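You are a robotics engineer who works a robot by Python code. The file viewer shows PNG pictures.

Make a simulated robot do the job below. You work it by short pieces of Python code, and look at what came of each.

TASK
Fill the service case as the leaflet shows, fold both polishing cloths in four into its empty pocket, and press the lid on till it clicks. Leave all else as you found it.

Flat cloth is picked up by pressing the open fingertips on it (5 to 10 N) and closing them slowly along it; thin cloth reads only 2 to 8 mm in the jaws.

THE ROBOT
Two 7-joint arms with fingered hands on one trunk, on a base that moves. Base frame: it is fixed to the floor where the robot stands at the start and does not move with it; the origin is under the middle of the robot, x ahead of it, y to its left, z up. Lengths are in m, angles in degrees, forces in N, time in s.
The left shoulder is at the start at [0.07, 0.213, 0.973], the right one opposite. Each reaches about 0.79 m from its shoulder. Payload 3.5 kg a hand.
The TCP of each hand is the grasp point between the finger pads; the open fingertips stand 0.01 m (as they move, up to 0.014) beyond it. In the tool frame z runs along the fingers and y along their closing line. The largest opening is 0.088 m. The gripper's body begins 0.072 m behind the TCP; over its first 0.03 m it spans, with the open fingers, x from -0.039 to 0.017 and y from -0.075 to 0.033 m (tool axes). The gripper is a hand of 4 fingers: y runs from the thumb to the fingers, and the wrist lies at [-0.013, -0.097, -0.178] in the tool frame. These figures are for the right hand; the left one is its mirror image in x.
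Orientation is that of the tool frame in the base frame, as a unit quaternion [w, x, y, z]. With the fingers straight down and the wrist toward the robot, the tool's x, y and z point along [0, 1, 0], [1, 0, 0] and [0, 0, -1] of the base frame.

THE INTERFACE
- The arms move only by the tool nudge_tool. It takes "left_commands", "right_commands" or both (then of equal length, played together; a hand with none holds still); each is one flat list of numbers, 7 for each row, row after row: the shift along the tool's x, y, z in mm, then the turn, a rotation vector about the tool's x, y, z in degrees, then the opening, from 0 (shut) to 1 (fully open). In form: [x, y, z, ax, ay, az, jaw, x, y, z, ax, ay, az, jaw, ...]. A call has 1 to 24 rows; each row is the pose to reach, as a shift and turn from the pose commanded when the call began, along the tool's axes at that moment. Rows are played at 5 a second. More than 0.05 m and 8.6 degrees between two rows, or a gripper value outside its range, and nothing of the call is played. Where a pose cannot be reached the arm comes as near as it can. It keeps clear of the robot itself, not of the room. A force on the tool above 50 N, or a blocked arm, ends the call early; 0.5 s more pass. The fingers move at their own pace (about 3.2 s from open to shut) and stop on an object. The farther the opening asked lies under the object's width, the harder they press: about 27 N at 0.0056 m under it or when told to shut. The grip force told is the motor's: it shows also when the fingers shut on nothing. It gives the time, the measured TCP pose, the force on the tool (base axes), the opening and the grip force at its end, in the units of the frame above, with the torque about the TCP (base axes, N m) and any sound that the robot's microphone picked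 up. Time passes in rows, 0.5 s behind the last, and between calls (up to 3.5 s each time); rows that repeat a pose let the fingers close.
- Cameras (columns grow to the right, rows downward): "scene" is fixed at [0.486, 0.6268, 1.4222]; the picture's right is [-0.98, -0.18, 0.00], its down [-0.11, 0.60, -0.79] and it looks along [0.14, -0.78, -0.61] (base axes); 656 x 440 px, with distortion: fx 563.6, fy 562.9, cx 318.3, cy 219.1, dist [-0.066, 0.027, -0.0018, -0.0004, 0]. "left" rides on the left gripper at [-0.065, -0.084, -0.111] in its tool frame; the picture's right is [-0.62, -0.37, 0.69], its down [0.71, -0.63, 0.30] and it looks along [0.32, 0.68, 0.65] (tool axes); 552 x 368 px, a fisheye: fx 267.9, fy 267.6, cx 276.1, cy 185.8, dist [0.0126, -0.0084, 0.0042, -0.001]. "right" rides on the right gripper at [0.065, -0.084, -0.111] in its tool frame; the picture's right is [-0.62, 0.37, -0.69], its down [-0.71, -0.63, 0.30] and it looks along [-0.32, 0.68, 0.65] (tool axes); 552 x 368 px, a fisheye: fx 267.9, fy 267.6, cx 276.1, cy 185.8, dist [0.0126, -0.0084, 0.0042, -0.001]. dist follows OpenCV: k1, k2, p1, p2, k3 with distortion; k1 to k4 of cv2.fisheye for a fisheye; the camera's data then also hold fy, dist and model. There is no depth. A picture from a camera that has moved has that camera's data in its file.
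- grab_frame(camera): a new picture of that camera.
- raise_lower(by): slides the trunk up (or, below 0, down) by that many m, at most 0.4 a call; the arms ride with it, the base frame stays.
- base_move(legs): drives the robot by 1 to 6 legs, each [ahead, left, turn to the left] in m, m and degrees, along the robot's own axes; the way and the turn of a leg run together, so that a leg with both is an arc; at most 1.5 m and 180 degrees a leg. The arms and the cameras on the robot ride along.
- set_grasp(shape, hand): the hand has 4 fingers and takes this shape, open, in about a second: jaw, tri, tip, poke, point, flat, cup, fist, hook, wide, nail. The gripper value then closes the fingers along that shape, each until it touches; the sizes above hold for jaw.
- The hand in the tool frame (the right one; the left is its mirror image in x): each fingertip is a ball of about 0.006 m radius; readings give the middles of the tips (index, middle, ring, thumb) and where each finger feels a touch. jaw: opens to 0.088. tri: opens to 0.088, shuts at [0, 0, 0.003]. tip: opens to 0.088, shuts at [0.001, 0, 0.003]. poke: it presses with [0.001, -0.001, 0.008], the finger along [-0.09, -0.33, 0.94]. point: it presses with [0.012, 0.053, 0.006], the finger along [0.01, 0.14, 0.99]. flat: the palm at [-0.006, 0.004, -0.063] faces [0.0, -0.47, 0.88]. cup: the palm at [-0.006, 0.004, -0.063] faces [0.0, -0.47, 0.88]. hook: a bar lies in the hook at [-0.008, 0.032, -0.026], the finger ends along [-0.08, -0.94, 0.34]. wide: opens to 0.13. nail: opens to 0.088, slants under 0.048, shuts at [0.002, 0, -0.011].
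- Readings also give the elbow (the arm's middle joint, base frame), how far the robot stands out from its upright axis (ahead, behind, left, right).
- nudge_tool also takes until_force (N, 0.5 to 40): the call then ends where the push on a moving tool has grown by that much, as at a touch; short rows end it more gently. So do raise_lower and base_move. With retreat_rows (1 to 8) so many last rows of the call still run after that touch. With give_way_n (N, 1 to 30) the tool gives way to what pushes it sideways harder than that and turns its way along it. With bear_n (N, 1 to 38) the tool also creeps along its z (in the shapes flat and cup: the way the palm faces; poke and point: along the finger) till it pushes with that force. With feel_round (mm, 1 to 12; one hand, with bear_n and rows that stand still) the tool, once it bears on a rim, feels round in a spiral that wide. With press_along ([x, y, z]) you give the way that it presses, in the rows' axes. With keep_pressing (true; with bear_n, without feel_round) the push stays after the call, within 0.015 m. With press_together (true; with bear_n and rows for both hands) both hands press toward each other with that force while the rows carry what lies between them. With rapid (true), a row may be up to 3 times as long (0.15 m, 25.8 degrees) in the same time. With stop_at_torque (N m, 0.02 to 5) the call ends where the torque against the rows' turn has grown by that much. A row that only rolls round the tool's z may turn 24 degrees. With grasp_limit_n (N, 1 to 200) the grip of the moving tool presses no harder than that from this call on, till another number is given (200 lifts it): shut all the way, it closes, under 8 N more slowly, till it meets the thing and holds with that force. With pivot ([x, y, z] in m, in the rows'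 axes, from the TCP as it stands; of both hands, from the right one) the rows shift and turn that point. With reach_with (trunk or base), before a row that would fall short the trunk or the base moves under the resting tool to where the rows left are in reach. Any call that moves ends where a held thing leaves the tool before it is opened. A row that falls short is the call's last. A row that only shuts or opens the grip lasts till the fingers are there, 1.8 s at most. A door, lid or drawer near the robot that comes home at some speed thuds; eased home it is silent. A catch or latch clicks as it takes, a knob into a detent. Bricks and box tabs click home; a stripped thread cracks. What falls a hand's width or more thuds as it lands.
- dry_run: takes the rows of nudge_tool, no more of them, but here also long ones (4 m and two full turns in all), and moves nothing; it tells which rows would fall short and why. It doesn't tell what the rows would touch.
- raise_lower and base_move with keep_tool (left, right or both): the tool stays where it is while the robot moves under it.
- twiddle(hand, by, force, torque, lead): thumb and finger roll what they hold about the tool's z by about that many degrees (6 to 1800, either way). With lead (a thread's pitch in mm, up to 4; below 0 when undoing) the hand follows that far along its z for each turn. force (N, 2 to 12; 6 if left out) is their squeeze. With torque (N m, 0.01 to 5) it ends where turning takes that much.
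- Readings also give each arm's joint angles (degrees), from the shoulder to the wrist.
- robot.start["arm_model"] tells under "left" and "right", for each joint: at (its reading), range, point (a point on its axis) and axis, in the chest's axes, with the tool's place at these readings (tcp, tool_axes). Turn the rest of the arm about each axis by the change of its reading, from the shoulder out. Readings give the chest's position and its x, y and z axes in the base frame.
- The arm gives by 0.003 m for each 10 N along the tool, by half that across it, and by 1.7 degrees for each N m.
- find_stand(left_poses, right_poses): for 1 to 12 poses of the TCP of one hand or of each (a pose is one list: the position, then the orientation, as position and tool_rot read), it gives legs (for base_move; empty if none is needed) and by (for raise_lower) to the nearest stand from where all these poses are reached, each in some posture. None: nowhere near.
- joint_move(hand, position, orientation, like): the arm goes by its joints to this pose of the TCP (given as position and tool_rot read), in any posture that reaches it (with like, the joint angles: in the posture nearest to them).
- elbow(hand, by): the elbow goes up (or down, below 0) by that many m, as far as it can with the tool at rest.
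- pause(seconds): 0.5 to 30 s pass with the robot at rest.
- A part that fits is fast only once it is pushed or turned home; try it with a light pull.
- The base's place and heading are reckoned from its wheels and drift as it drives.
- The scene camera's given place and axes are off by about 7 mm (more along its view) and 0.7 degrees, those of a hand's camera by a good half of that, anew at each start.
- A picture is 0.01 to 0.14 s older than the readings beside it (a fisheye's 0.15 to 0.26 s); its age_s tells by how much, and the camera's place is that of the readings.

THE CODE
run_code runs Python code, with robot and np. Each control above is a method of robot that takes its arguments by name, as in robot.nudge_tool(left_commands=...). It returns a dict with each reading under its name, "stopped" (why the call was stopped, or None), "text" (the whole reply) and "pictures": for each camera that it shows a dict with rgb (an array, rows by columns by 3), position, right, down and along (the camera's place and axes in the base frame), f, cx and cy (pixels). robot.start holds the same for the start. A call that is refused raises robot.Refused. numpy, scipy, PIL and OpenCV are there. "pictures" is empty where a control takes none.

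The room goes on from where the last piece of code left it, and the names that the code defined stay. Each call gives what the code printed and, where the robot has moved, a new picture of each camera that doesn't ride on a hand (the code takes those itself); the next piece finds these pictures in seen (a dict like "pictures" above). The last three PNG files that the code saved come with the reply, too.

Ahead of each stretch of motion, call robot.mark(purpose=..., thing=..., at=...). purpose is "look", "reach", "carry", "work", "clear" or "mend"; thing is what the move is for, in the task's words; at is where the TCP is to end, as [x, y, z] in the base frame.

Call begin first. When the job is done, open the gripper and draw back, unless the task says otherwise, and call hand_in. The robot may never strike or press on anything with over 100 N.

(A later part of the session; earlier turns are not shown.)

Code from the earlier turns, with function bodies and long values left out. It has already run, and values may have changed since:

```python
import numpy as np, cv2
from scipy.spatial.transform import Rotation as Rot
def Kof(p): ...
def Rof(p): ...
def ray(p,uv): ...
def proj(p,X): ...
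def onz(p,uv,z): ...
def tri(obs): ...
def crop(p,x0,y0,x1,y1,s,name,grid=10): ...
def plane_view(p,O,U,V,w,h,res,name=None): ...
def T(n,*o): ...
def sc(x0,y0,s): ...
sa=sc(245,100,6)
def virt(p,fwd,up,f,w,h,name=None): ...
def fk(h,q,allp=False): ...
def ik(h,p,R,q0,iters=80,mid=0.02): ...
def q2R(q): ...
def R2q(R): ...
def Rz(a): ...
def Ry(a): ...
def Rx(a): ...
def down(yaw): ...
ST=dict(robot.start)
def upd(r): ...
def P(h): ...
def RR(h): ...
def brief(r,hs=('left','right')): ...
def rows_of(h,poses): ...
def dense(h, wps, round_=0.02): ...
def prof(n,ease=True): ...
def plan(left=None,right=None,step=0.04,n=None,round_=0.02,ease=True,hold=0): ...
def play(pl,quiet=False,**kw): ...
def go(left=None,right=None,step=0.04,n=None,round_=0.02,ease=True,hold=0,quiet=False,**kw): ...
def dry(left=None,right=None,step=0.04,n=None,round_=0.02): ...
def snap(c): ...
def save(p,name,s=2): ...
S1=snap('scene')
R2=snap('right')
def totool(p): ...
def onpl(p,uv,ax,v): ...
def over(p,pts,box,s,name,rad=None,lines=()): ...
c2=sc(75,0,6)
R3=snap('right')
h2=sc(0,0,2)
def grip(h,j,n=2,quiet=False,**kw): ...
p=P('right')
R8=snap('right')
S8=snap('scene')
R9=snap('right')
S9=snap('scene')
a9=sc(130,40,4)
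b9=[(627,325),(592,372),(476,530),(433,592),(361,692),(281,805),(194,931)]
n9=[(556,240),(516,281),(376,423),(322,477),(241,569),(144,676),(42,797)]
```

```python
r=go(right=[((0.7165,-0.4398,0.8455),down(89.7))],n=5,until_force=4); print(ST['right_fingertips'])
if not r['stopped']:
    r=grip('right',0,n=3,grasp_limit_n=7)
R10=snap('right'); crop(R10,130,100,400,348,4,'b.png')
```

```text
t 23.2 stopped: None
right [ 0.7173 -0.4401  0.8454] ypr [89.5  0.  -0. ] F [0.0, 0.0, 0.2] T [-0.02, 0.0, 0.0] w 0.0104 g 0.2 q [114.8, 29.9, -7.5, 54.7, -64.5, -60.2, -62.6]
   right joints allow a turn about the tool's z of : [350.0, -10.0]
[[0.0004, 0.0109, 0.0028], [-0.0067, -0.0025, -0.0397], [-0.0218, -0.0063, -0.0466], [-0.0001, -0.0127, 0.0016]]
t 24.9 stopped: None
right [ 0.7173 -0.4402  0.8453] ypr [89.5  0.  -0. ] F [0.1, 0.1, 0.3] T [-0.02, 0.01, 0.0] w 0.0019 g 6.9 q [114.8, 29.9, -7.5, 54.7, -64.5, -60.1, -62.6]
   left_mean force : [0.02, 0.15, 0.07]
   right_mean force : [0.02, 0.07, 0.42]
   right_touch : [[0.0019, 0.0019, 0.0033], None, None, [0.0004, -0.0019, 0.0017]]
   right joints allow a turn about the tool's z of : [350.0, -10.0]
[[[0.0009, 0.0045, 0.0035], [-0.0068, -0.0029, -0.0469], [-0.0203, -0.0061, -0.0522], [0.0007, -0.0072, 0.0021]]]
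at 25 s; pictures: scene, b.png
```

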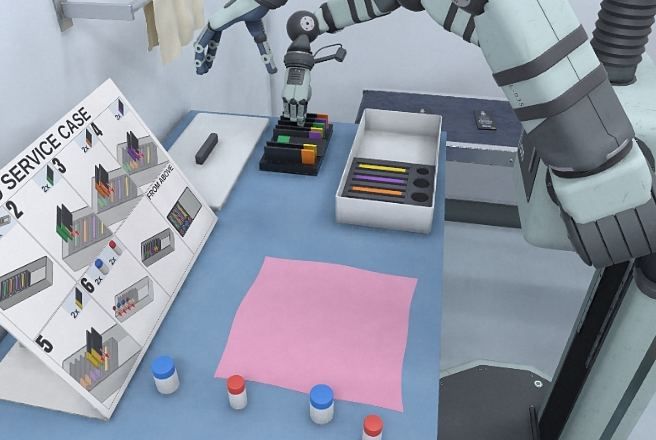

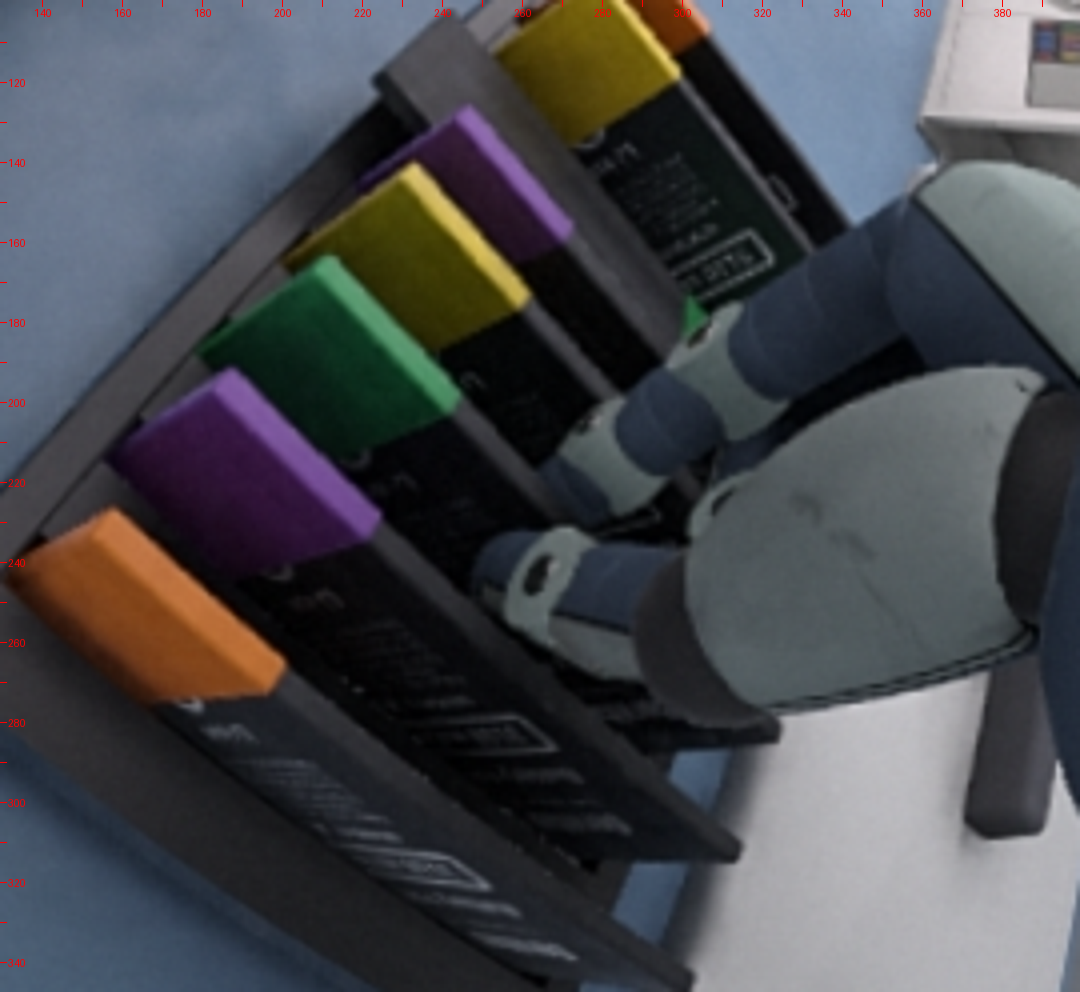

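```python
robot.mark(purpose='carry',thing='second green card',at=[0.53,-0.188,0.85])
p=P('right')
r=go(right=[(p+[0,0,0.014],)],n=3); print(ST['right_fingertips'])
R11=snap('right'); crop(R11,130,100,400,348,4,'b.png')
```

```text
t 26.1 stopped: None
right [ 0.7173 -0.4401  0.8601] ypr [89.5 -0.1 -0. ] F [-0.1, 0.0, -0.3] T [0.0, 0.0, -0.02] w 0.0019 g 7.1 q [116.7, 30.2, -7.0, 55.0, -64.7, -61.8, -61.3]
   right_touch : [[0.0009, 0.0015, 0.0029], None, None, [0.0, -0.0023, 0.0022]]
   right joints allow a turn about the tool's z of : [350.0, -10.0]
[[0.0009, 0.0045, 0.0035], [-0.0072, -0.0023, -0.0488], [-0.0212, -0.004, -0.0557], [0.0007, -0.0072, 0.0021]]
at 26 s; pictures: scene, b.png
```

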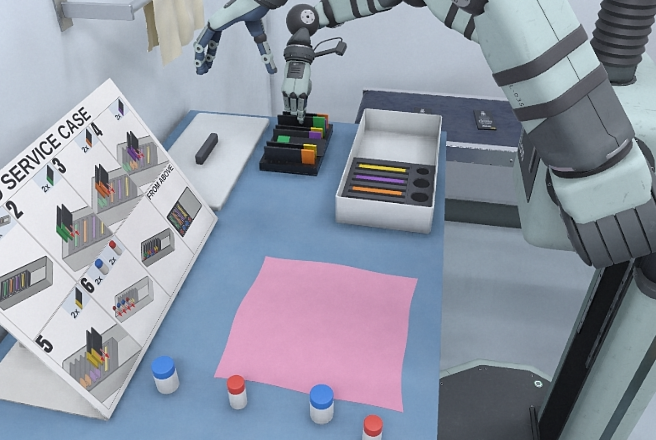

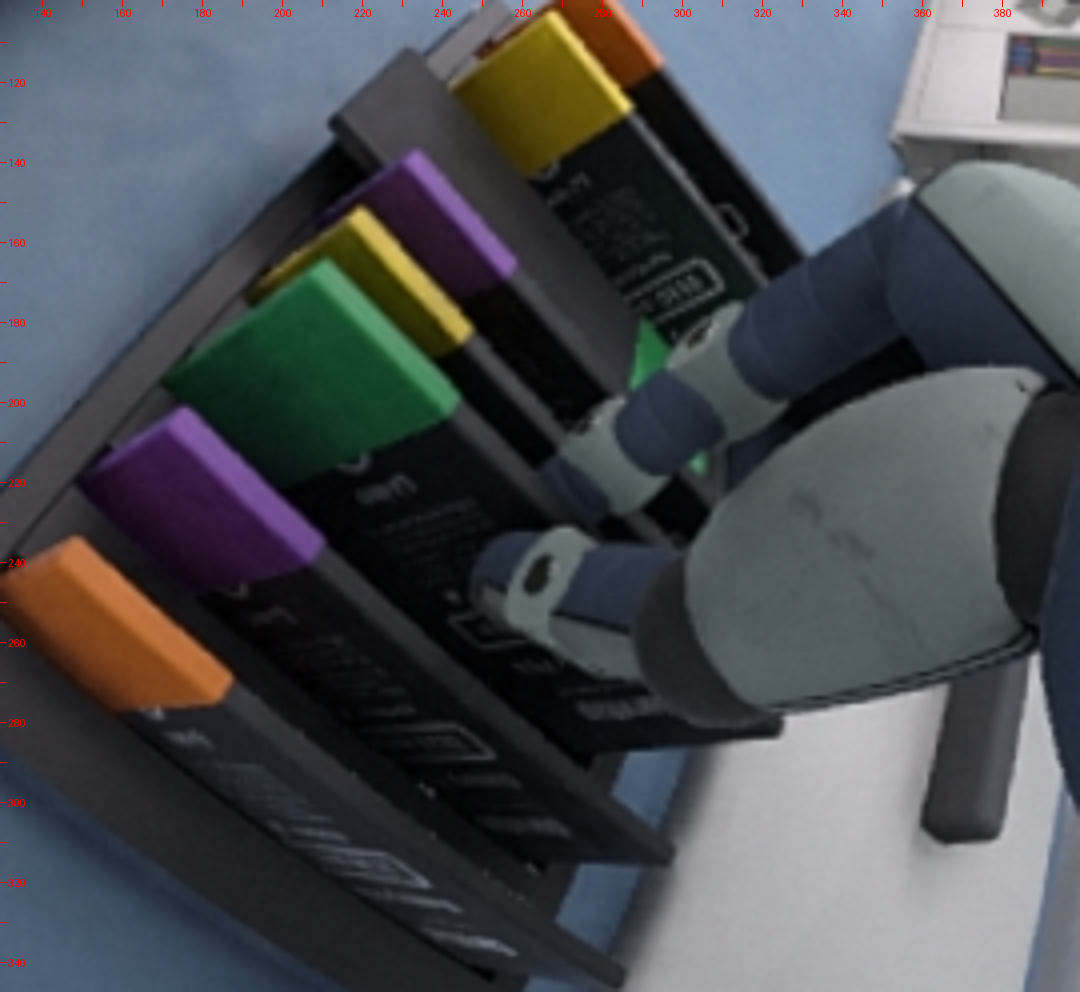

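```python
p=P('right')
r=go(right=[((p[0],p[1],0.925),),((0.531,-0.188,0.925),down(88.3)),((0.531,-0.188,0.892),)],step=0.035,round_=0.015); print(ST['right_fingertips'])
R12=snap('right'); crop(R12,110,100,400,368,4,'b.png'); S12=snap('scene'); crop(S12,330,120,450,240,9,'c.png')
```

```text
t 30.1 stopped: None
right [ 0.5305 -0.1882  0.8914] ypr [88.6  0.1 -0.2] F [0.0, -0.1, -0.2] T [-0.01, 0.0, -0.01] w 0.0004 g 6.9 q [155.2, -9.1, -6.0, 130.5, -50.5, -16.8, -70.9]
   right_touch : [[0.0024, 0.0034, 0.0043], None, None, [0.0013, -0.001, 0.002]]
   right joints allow a turn about the tool's z of : [30.0, -70.0]
[[0.0019, 0.0062, 0.0043], [-0.0072, -0.0023, -0.0488], [-0.0221, -0.0034, -0.055], [0.0002, -0.0055, 0.002]]
at 30 s; pictures: scene, b.png, c.png
```

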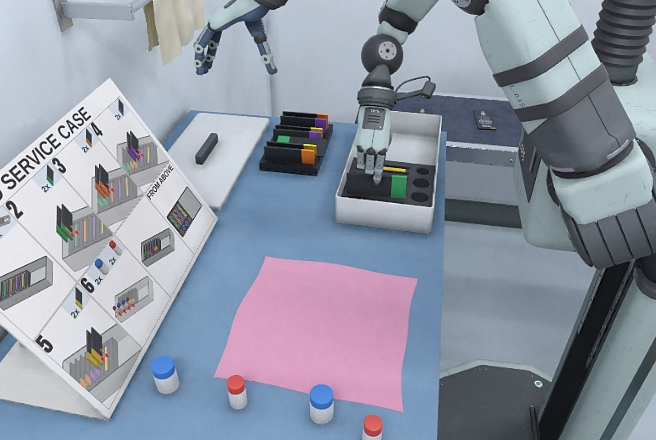

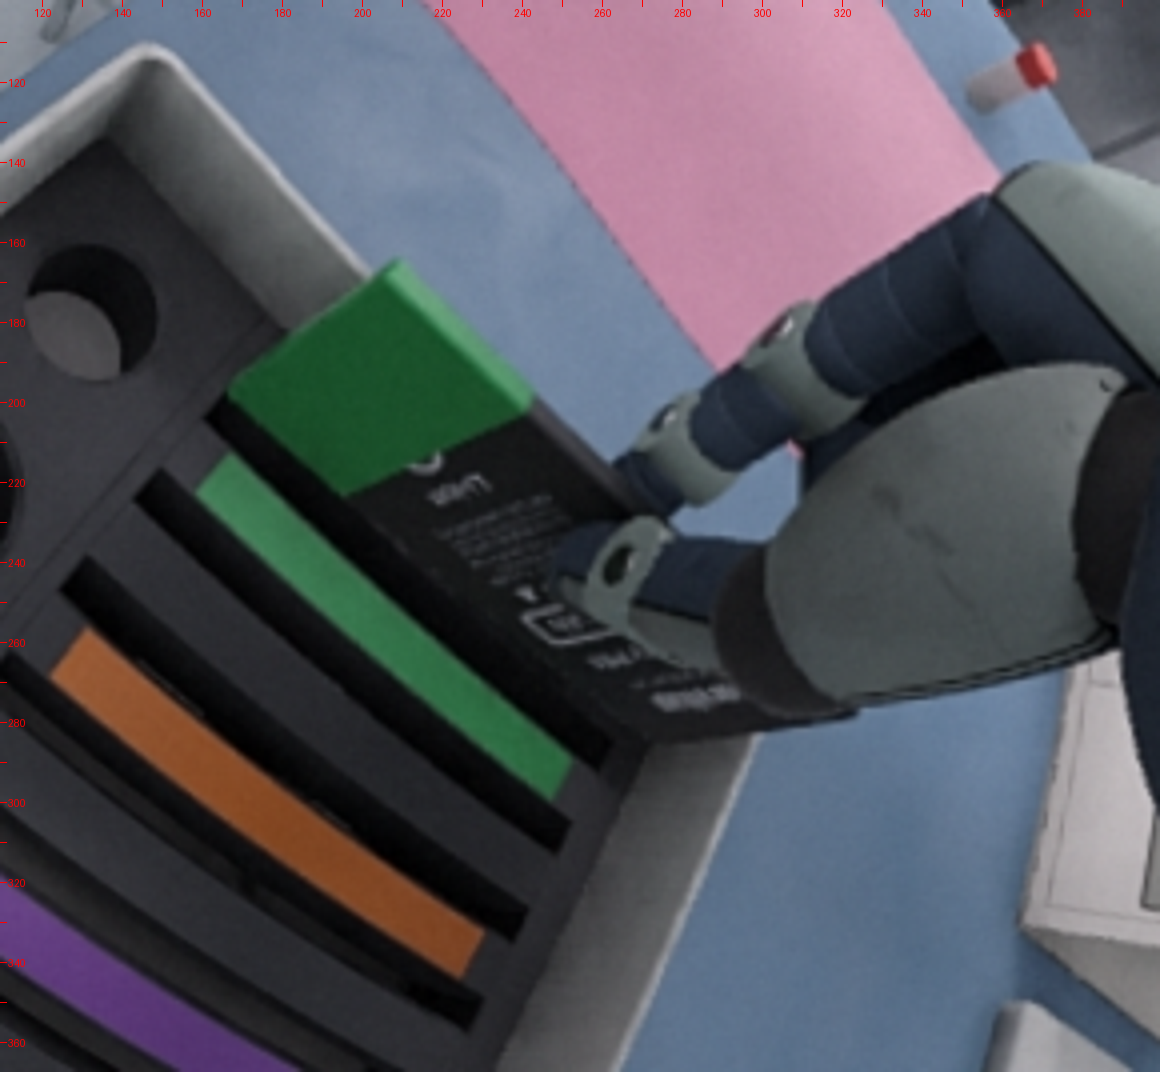

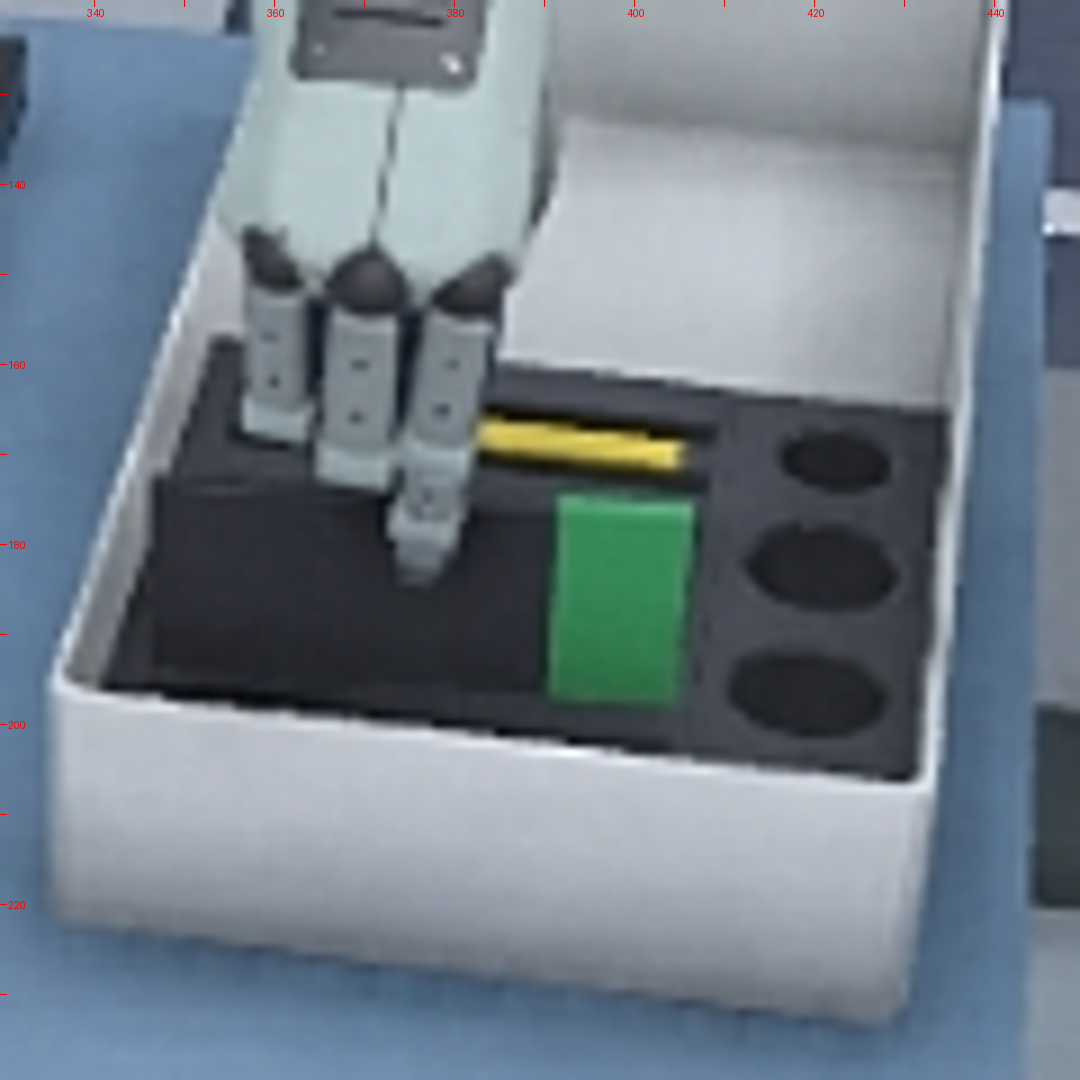

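```python
from scipy.optimize import least_squares
b=sc(110,100,4)
def pnp(p,M,uv,X0,Rinit,extra=None):
    M=np.array(M,float); uv=np.array(uv,float)
    def res(v):
        R=Rot.from_rotvec(v[3:]).as_matrix()@Rinit
        e=(proj(p,v[:3]+M@R.T)-uv).ravel()
        return e if extra is None else np.r_[e,extra(v[:3],R)]
    s=least_squares(res,np.r_[X0,0,0,0],x_scale=[.001]*3+[.01]*3)
    return s.x[:3],Rot.from_rotvec(s.x[3:]).as_matrix()@Rinit,np.round(s.fun,1)
uv=[b(388,272),b(522,408),b(345,496),b(228,390),b(650,742),b(857,715)]
yy=P('right')[1]-0.001
print('on plane',onpl(R12,uv,1,yy))
for H in (0.045,0.0475,0.05):
    M=[(-.05,-.002,0),(-.025,-.002,0),(-.025,-.002,-H),(-.05,-.002,-H),(.05,-.002,-H),(.05,-.002,0)]
    X,Rc,e=pnp(R12,M,uv,[0.53,-0.188,0.897],np.eye(3))
    print(H,X,Rot.from_matrix(Rc).as_euler('zyx',degrees=True),e,'bottom',X+Rc@[-.05,0,-H],X+Rc@[.05,0,-H])
sl=[b(204,418),b(602,770),b(161,466),b(133,497),b(573,823),b(556,855),b(89,555),b(60,590),b(530,912),b(513,944),b(484,1000),b(469,1032)]
for z in (0.828,0.83,0.832): print(z); print(onz(R12,sl,z).T)
T('green strip near',(R2,c2(750,305)),(R12,b(214,472)));T('green strip far',(R2,c2(985,587)),(R12,b(562,782)))
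T('orange strip near',(R2,c2(638,353)),(R12,b(68,652)));T('orange strip far',(R2,c2(897,659)),(R12,b(472,955)))
T('hole1',(R2,c2(672,205)),(R12,b(92,311))); T('corner',(R2,c2(745,46)),(R12,b(150,48)))
```

```text
on plane [[ 0.4788 -0.1892  0.8965]
 [ 0.5036 -0.1892  0.8967]
 [ 0.5053 -0.1892  0.8444]
 [ 0.479  -0.1892  0.8429]
 [ 0.5796 -0.1892  0.8499]
 [ 0.5768 -0.1892  0.9003]]
0.045 [ 0.5279 -0.188   0.899 ] [ 2.3302  0.5589 -4.1275] [-0.7 -0.   1.   0.3  0.1 -0.2 -0.2 -0.3  0.6  0.6 -0.9 -0.4] bottom [ 0.4775 -0.1932  0.8547] [ 0.5775 -0.1892  0.8535]
0.0475 [ 0.5281 -0.1877  0.8988] [ 1.7528 -0.2222 -2.6098] [-0.8 -0.1  0.8  0.1 -0.  -0.3  0.3  0.2 -0.2  0.3 -0.2 -0.2] bottom [ 0.4783 -0.1914  0.8512] [ 0.5783 -0.1883  0.8514]
0.05 [ 0.5282 -0.1875  0.8986] [ 1.2659 -0.9542 -1.2171] [-0.8 -0.1  0.7 -0.1 -0.1 -0.3  0.7  0.6 -0.9 -0.1  0.4  0.1] bottom [ 0.4791 -0.1896  0.8478] [ 0.579  -0.1874  0.8494]
0.828
[[ 0.4805  0.5878  0.4801  0.4798  0.5868  0.5864  0.4801  0.4799  0.5866  0.5862  0.5858  0.586 ]
 [-0.189  -0.1901 -0.2012 -0.2089 -0.2036 -0.2115 -0.2217 -0.2294 -0.2246 -0.232  -0.2448 -0.2518]
 [ 0.828   0.828   0.828   0.828   0.828   0.828   0.828   0.828   0.828   0.828   0.828   0.828 ]]
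0.83
[[ 0.4803  0.5864  0.4799  0.4796  0.5854  0.5849  0.4799  0.4797  0.5852  0.5848  0.5844  0.5846]
 [-0.1899 -0.191  -0.202  -0.2096 -0.2044 -0.2121 -0.2222 -0.2299 -0.2251 -0.2325 -0.2451 -0.252 ]
 [ 0.83    0.83    0.83    0.83    0.83    0.83    0.83    0.83    0.83    0.83    0.83    0.83  ]]
0.832
[[ 0.4801  0.5849  0.4797  0.4794  0.584   0.5835  0.4797  0.4795  0.5838  0.5834  0.583   0.5831]
 [-0.1908 -0.1919 -0.2028 -0.2103 -0.2051 -0.2128 -0.2228 -0.2303 -0.2256 -0.2329 -0.2454 -0.2522]
 [ 0.832   0.832   0.832   0.832   0.832   0.832   0.832   0.832   0.832   0.832   0.832   0.832 ]]
green strip near [ 0.4866 -0.1982  0.8342] [array([0.3, 0.1]), array([-0.7, -0.1])]
green strip far [ 0.5752 -0.2008  0.8344] [array([ 0.4, -0. ]), array([-0.6,  0.1])]
orange strip near [ 0.4856 -0.2377  0.8333] [array([0.5, 0.2]), array([-1. , -0.2])]
orange strip far [ 0.5751 -0.2394  0.8332] [array([0.3, 0. ]), array([-0.5,  0. ])]
hole1 [ 0.4527 -0.1921  0.832 ] [array([0.6, 0.2]), array([-1.4, -0.3])]
corner [ 0.4301 -0.1664  0.8607] [array([0.2, 0.1]), array([-0.4, -0.2])]
at 30 s; pictures: none, as the robot has not moved
```

```python
s12=sc(330,120,9)
suv=np.array([s12(695,507),s12(679,707),s12(549,698),s12(556,501),s12(153,481),s12(153,663)])
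uv12=np.array(uv)
def res(v):
    R=Rot.from_rotvec(v[3:6]).as_matrix(); H=v[6]; L=v[9]
    M=np.array([(-L/2,-.002,0),(-L/4,-.002,0),(-L/4,-.002,-H),(-L/2,-.002,-H),(L/2,-.002,-H),(L/2,-.002,0)])
    M2=np.array([(-L/2,.002,0),(-L/2,.002,-H),(-L/4,.002,-H),(-L/4,.002,0),(L/2,.002,0),(L/2,.002,-H)])
    c=(v[:3]+R@[0,0,-0.008])[1]-(P('right')[1]+0.0008)
    return np.r_[(proj(R12,v[:3]+M@R.T)-uv12).ravel(),2*(proj(S12,v[:3]+M2@R.T)+v[7:9]-suv).ravel(),c/0.0005]
s=least_squares(res,[0.528,-0.188,0.898,0,0,0,0.048,0,0,0.1],x_scale=[.001]*3+[.01]*3+[.001,1,1,.001]); v=s.x
print(v,np.round(s.fun,1)); Rc=Rot.from_rotvec(v[3:6]).as_matrix(); print(Rot.from_matrix(Rc).as_euler('zyx',degrees=True),v[:3]+Rc@[-v[9]/2,0,-v[6]],v[:3]+Rc@[v[9]/2,0,-v[6]])
crop(R12,150,155,335,300,7,'b.png')
```

```text
[ 0.5293 -0.1867  0.8974 -0.0609  0.0142  0.0414  0.0467 -1.2836 -0.2539  0.1022] [-0.6 -0.   1.2  0.6 -0.2 -0.3 -0.5 -0.4  0.2  0.5 -0.5  0.   0.2  0.8 -0.5 -0.7 -1.  -0.7  0.8  0.2  0.5 -0.9 -0.   1.3  0.3]
[ 2.3975  0.7398 -3.506 ] [ 0.4776 -0.1917  0.8516] [ 0.5797 -0.1875  0.85  ]
at 30 s; pictures: b.png
```

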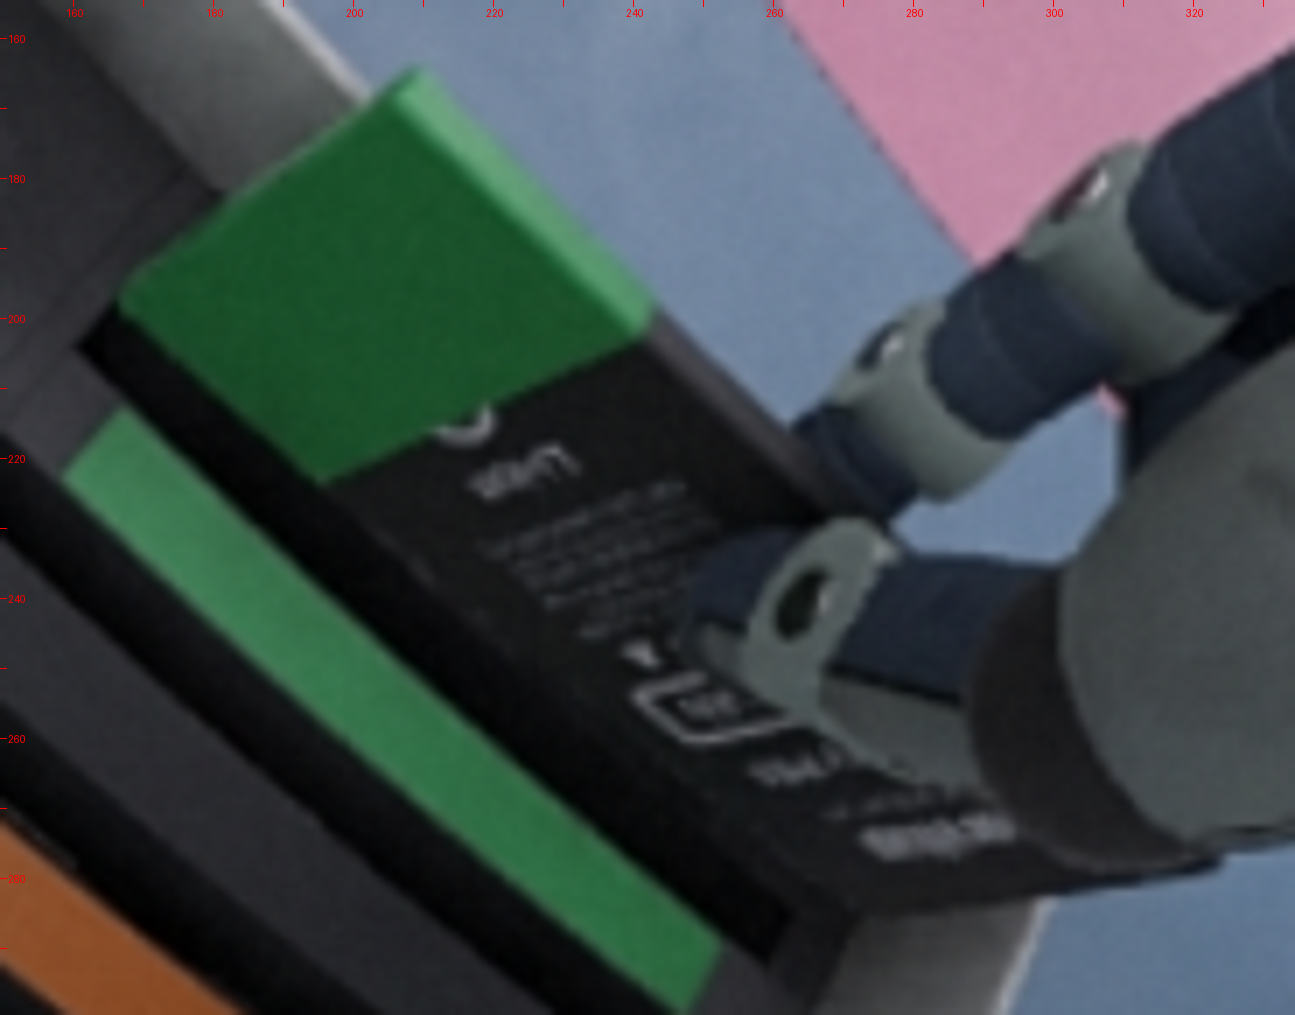

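```python
def about(h,c,dR,dt):
    # rotate tool by dR about world point c, then shift
    c=np.array(c); return c+dR@(P(h)-c)+np.array(dt), dR@RR(h)
p,R=about('right',(0.5285,-0.1895,0.85),Rz(-3.2)@Rx(2.0),(0.003,0.0017,-0.0135))
r=go(right=[(p,R)],n=4,until_force=2.5); print(ST['right_fingertips'])
def enh(p,g=0.55):
    q=dict(p); q['rgb']=(255*(p['rgb']/255.)**g).astype(np.uint8); return q
R13=snap('right'); crop(enh(R13),140,150,335,315,7,'b.png'); S13=snap('scene'); crop(enh(S13),330,150,450,240,9,'c.png')
```

```text
t 31.5 stopped: None
right [ 0.5335 -0.1881  0.8776] ypr [85.  -0.2  1.9] F [0.1, -0.2, 0.0] T [-0.01, 0.0, 0.0] w 0.0004 g 6.9 q [152.0, -7.7, -6.7, 131.8, -50.2, -11.7, -72.0]
   right_touch : [[0.0024, 0.0026, 0.004], None, None, [0.0011, -0.0006, 0.003]]
   right joints allow a turn about the tool's z of : [30.0, -80.0]
[[0.0019, 0.0062, 0.0043], [-0.0072, -0.0023, -0.0488], [-0.0221, -0.0034, -0.055], [0.0002, -0.0055, 0.002]]
at 32 s; pictures: scene, b.png, c.png
```

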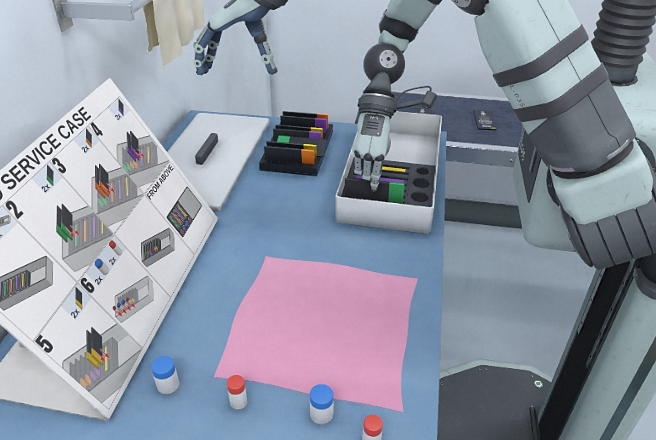

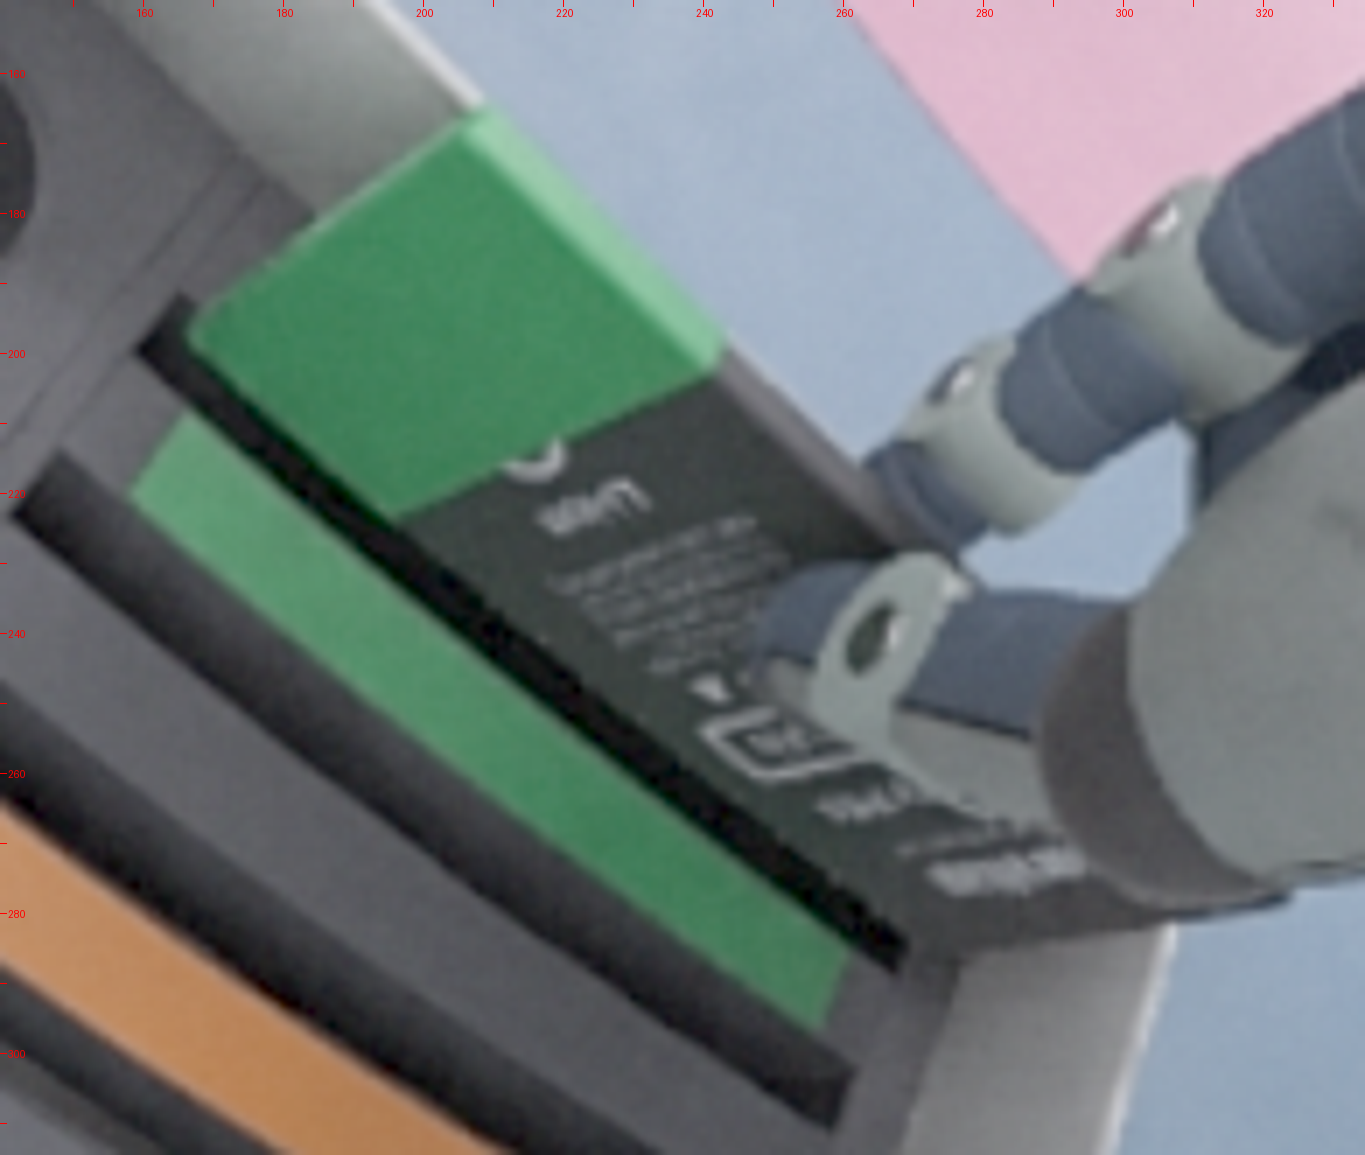

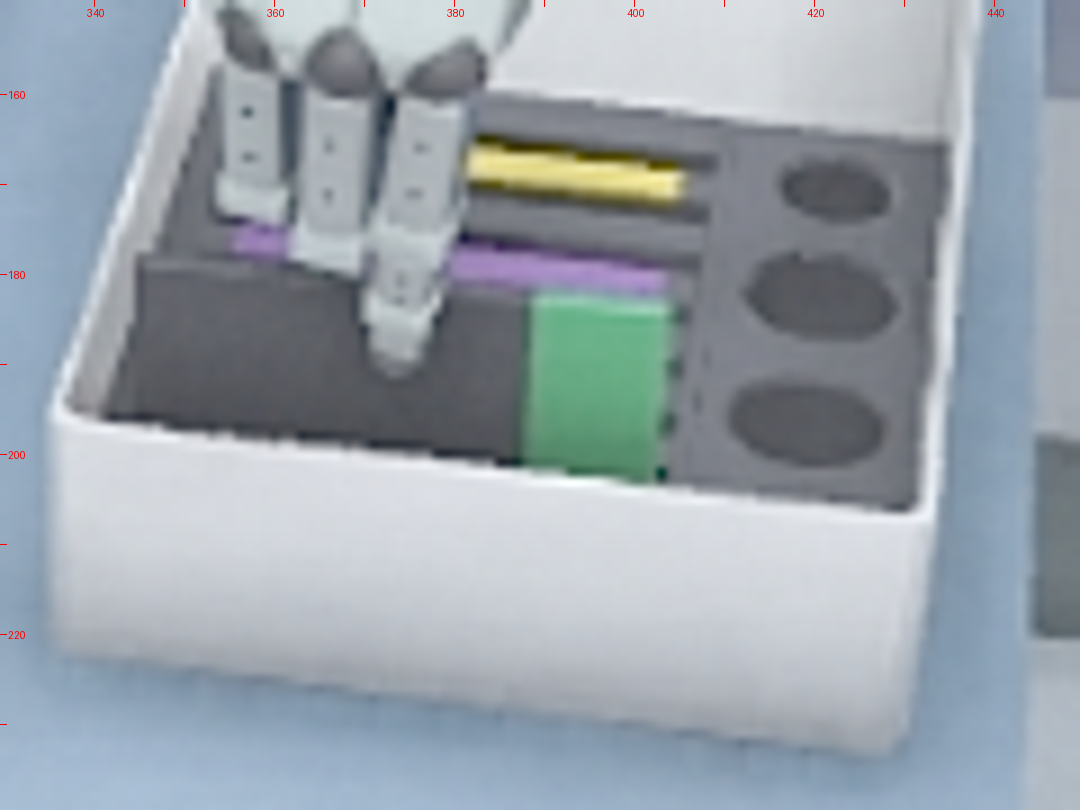

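```python
c=sc(140,150,7)
print('slot0',onz(R13,[c(135,350),c(180,290),c(897,975)],0.8325))
print('slot1',onz(R13,[c(10,513),c(60,450),c(836,1133),c(856,1073)],0.8325))
for z in (0.834,0.8365,0.839): print(z,onz(R13,[c(187,342),c(397,521),c(925,962)],z).ravel())
```

```text
slot0 [[ 0.4787 -0.1909  0.8325]
 [ 0.4787 -0.1831  0.8325]
 [ 0.5829 -0.1935  0.8325]]
slot1 [[ 0.4782 -0.2108  0.8325]
 [ 0.4785 -0.2032  0.8325]
 [ 0.5823 -0.2132  0.8325]
 [ 0.5821 -0.2061  0.8325]]
0.834 [ 0.4819 -0.1876  0.834   0.5078 -0.1876  0.834   0.5848 -0.1909  0.834 ]
0.8365 [ 0.4815 -0.1889  0.8365  0.5071 -0.1889  0.8365  0.5827 -0.1922  0.8365]
0.839 [ 0.4812 -0.1903  0.839   0.5063 -0.1903  0.839   0.5807 -0.1935  0.839 ]
at 32 s; pictures: none, as the robot has not moved
```

```python
p=P('right')
r=go(right=[(p+[-0.0013,0,-0.002],),(p+[-0.0013,0,-0.0205],)],n=6,round_=0.001,until_force=2.5); print(ST['right_fingertips'])
R14=snap('right'); crop(enh(R14),140,150,335,315,7,'b.png')
```

```text
t 33.2 stopped: None
right [ 0.5319 -0.1876  0.8573] ypr [85.  -0.2  1.9] F [0.0, -0.3, -0.1] T [0.02, 0.0, 0.0] w 0.0004 g 7.1 q [148.1, -7.7, -6.5, 132.0, -49.6, -8.5, -74.7]
   right_touch : [[0.0022, 0.0028, 0.0046], None, None, [0.0008, -0.0007, 0.0022]]
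   right joints allow a turn about the tool's z of : [30.0, -70.0]
[[0.0019, 0.0062, 0.0043], [-0.0072, -0.0023, -0.0488], [-0.0221, -0.0034, -0.055], [0.0002, -0.0055, 0.002]]
at 33 s; pictures: scene, b.png
```

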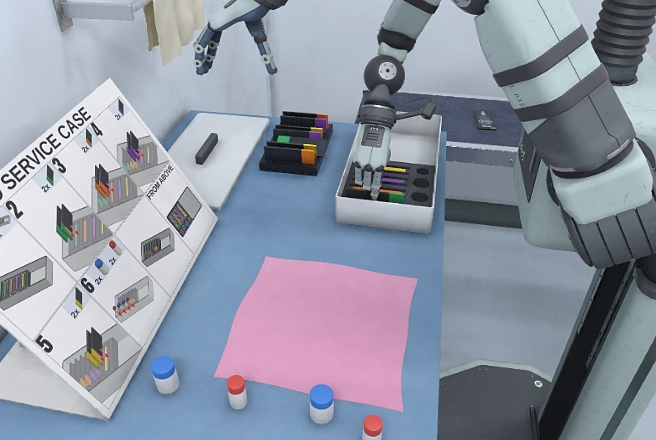

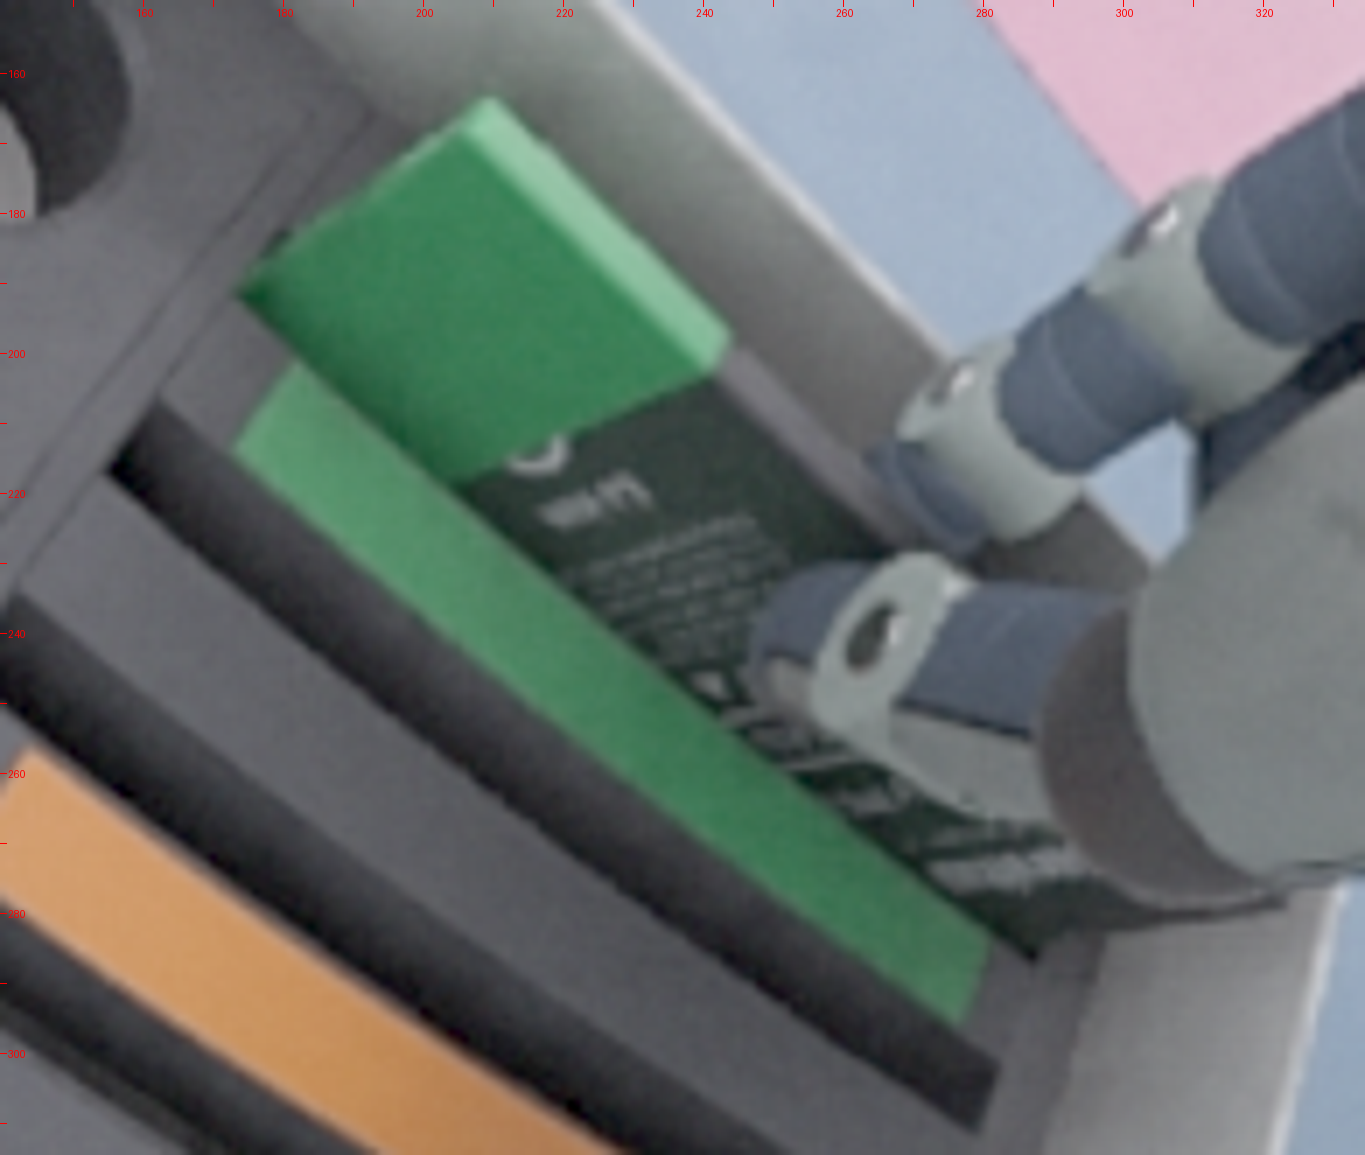

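```python
robot.mark(purpose='clear',thing='second green card',at=[0.532,-0.188,0.885])
r=grip('right',0.009/0.088,n=1)
p=P('right')
r=go(right=[(p+[0,-0.001,0.03],)],n=3)
R15=snap('right'); crop(enh(R15),100,120,335,335,5,'b.png')
c=sc(100,120,5)
S15=snap('scene'); crop(enh(S15),250,100,350,180,11,'c.png')
```

```text
t 34.7 stopped: None
right [ 0.532  -0.1877  0.8574] ypr [85.  -0.2  1.9] F [0.1, -0.3, 0.3] T [0.01, 0.01, 0.0] w 0.0081 g 0.1 q [148.1, -7.7, -6.5, 132.0, -49.6, -8.5, -74.6]
   left_mean force : [-0.06, 0.12, -0.01]
   right_mean force : [0.06, -0.23, 0.06]
   right joints allow a turn about the tool's z of : [30.0, -70.0]
[[[0.0012, 0.0108, 0.0044], [-0.0066, -0.0033, -0.0418], [-0.0214, -0.006, -0.0482], [0.0001, -0.0111, 0.0014]]]
t 36.4 stopped: None
right [ 0.5312 -0.1882  0.8865] ypr [85.  -0.2  1.9] F [0.1, 0.0, 0.2] T [-0.01, 0.01, 0.0] w 0.0081 g 0.0 q [154.0, -7.3, -6.6, 132.3, -50.1, -13.1, -71.3]
   right joints allow a turn about the tool's z of : [30.0, -80.0]
at 36 s; pictures: scene, b.png, c.png
```

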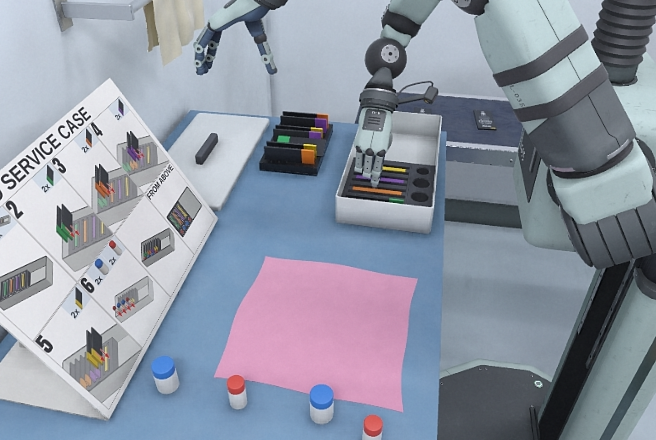

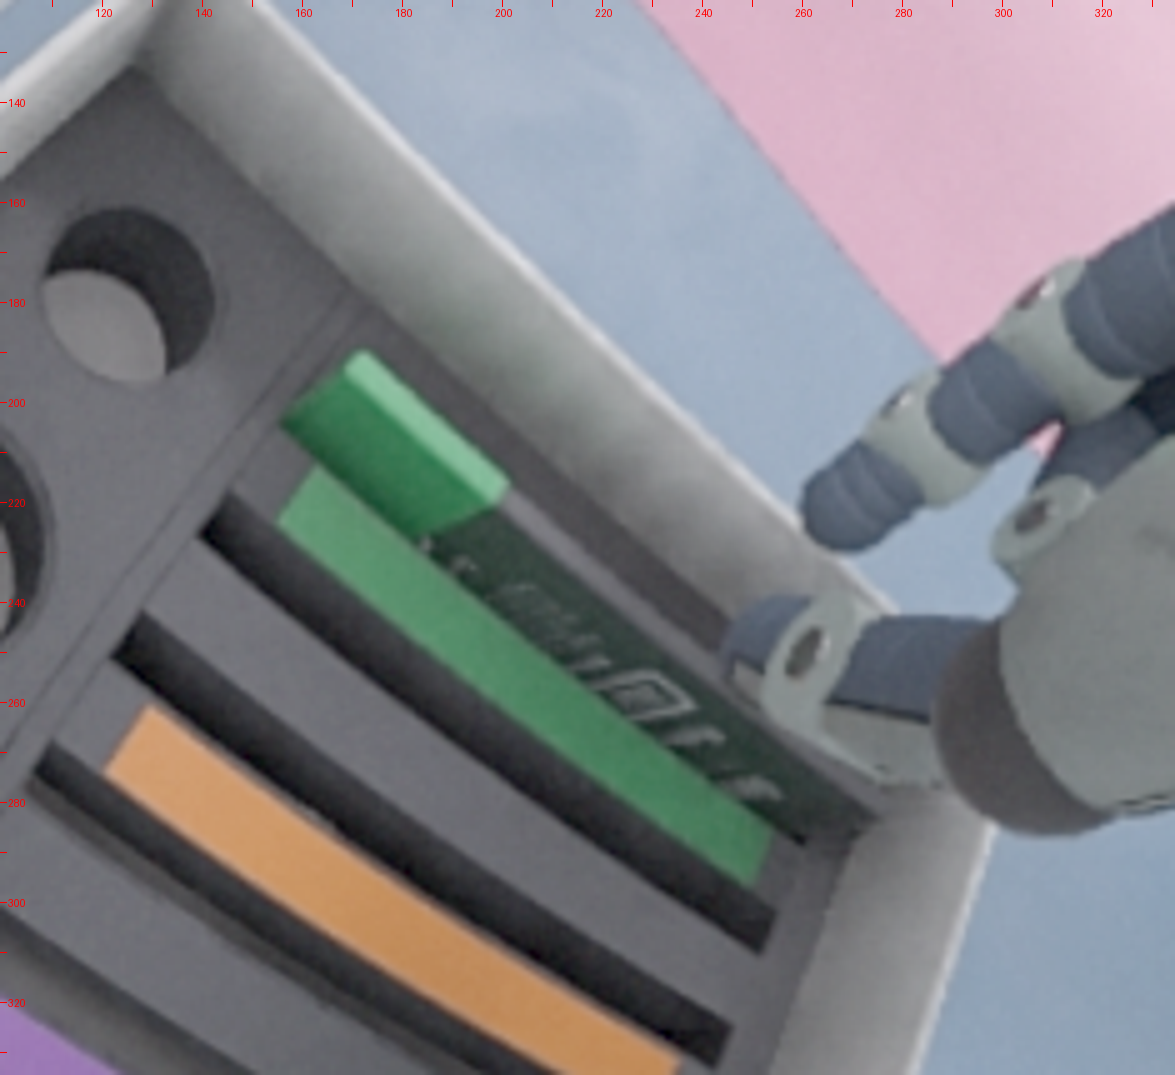

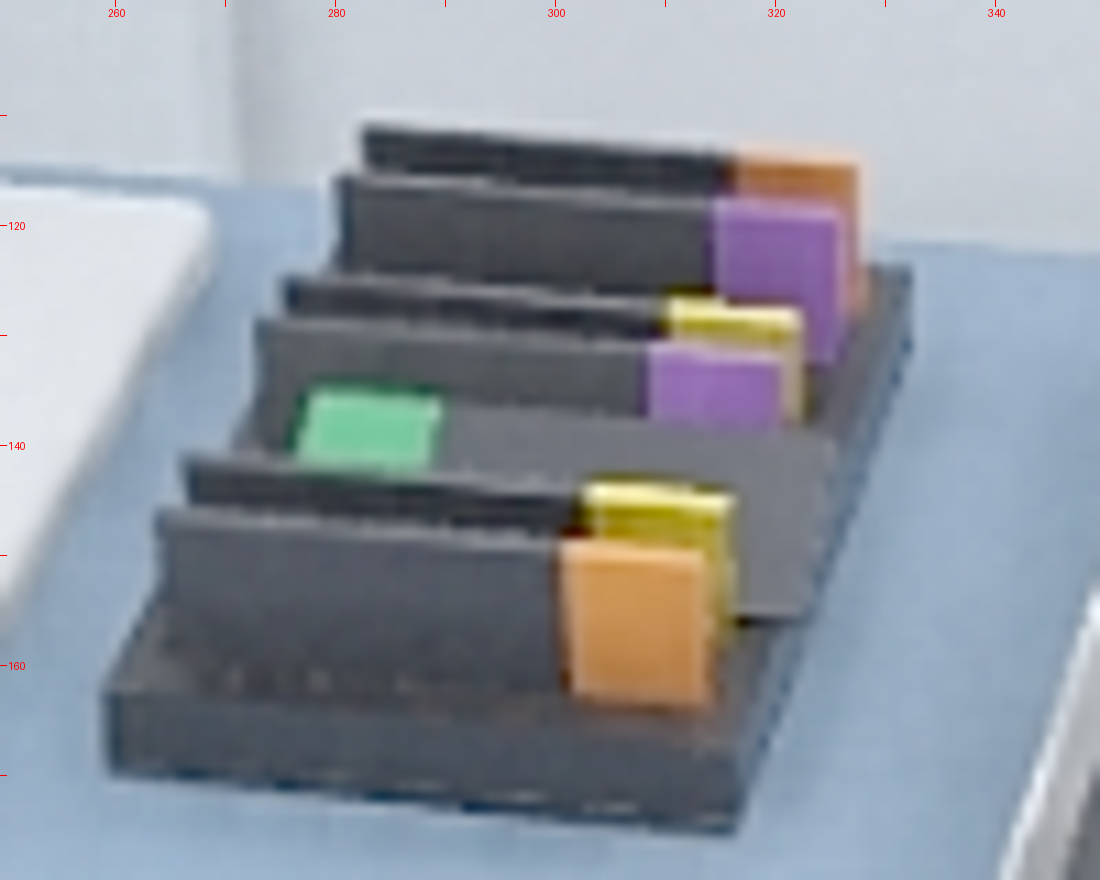

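```python
print('seated top',onpl(R15,[c(355,358),c(502,490)],1,-0.1875))
pts=[((0.6655,-0.4841,0.851),sa(499,88)),((0.6912,-0.4841,0.851),sa(432,85)),((0.7665,-0.4845,0.851),sa(228,69)),
     ((0.6657,-0.3283,0.851),sa(418,293)),((0.6913,-0.3288,0.851),sa(341,288)),((0.7665,-0.329,0.851),sa(120,272)),
     ((0.4856,-0.2375,0.8328),sa(941,560)),((0.5751,-0.2394,0.8328),sa(646,527)),((0.4301,-0.1664,0.8600),sa(1128,645)),
     ((0.4515,-0.2362,0.832),sa(1048,582)),((0.4507,-0.3245,0.832),sa(1067,428))]
def adj(p,v):
    q=dict(p); q['position']=p['position']+v[:3]; Rm=Rot.from_rotvec(v[3:]).as_matrix()
    for k in('right','down','along'): q[k]=Rm@p[k]
    return q
def res(v): return np.r_[(proj(adj(S1,v),[a for a,_ in pts])-np.array([b_ for _,b_ in pts])).ravel()/0.5,v[:3]/0.008,v[3:]/0.012]
s=least_squares(res,np.zeros(6),x_scale=0.001); SV=s.x; print(SV,np.round(s.fun[:-6]*0.5,1))
SA=adj(S15,SV); s15=sc(250,100,11)
lo=T('lower near',(R9,(224.6,117.5)),(R10,(244.5,103)),(R11,(232,111.5)),(SA,s15(806,616)))
up=T('upper near',(R9,(205.9,135.4)),(R10,(225.3,116.5)),(R11,(214,127.5)),(SA,s15(837,432)))
print(up-lo,np.linalg.norm(up-lo),np.degrees(np.arctan2((up-lo)[2],-(up-lo)[1])))
print('far upper',onz(SA,[s15(308,391),s15(441,400)],up[2]))
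print('purple top near',onz(SA,[s15(782,352),s15(733,498)],0.851))
print('table',onz(SA,[(265.5,256.5)],0.8), tri([(SA,(265.5,256.5)),(R3,h2(618,164)),(R2,(305,121.5))]))
```

```text
seated top [[ 0.4778 -0.1875  0.8525]
 [ 0.5028 -0.1875  0.8517]]
[-0.0038 -0.0023 -0.006  -0.0076  0.009   0.0088] [-0.1  0.3 -0.4 -0.3  0.4 -0.8 -0.3  1.3 -0.   0.7  0.1 -0.5 -0.4  0.3  0.5 -0.3 -0.   0.1  0.4 -0.5 -0.3 -0.2]
lower near [ 0.6543 -0.3535  0.8248] [array([ 1. , -0.9]), array([-2.3, -0.6]), array([-0.9, -0.2]), array([-1.1, -0.2])]
upper near [ 0.6541 -0.3962  0.8397] [array([ 0.9, -1.3]), array([0.2, 1. ]), array([-1. ,  0.4]), array([ 0., -0.])]
[-0.0002 -0.0427  0.015 ] 0.0452790239978275 19.29011908360406
far upper [[ 0.7559 -0.3912  0.8397]
 [ 0.7302 -0.3929  0.8397]]
purple top near [[ 0.6664 -0.4044  0.851 ]
 [ 0.665  -0.3481  0.851 ]]
table [[ 0.6936 -0.0543  0.8   ]] (array([ 0.6924, -0.0486,  0.8052]), [array([-0.3, -0.1]), array([-0.1, -0.4]), array([-0.1,  0.1])])
at 36 s; pictures: none, as the robot has not moved
```

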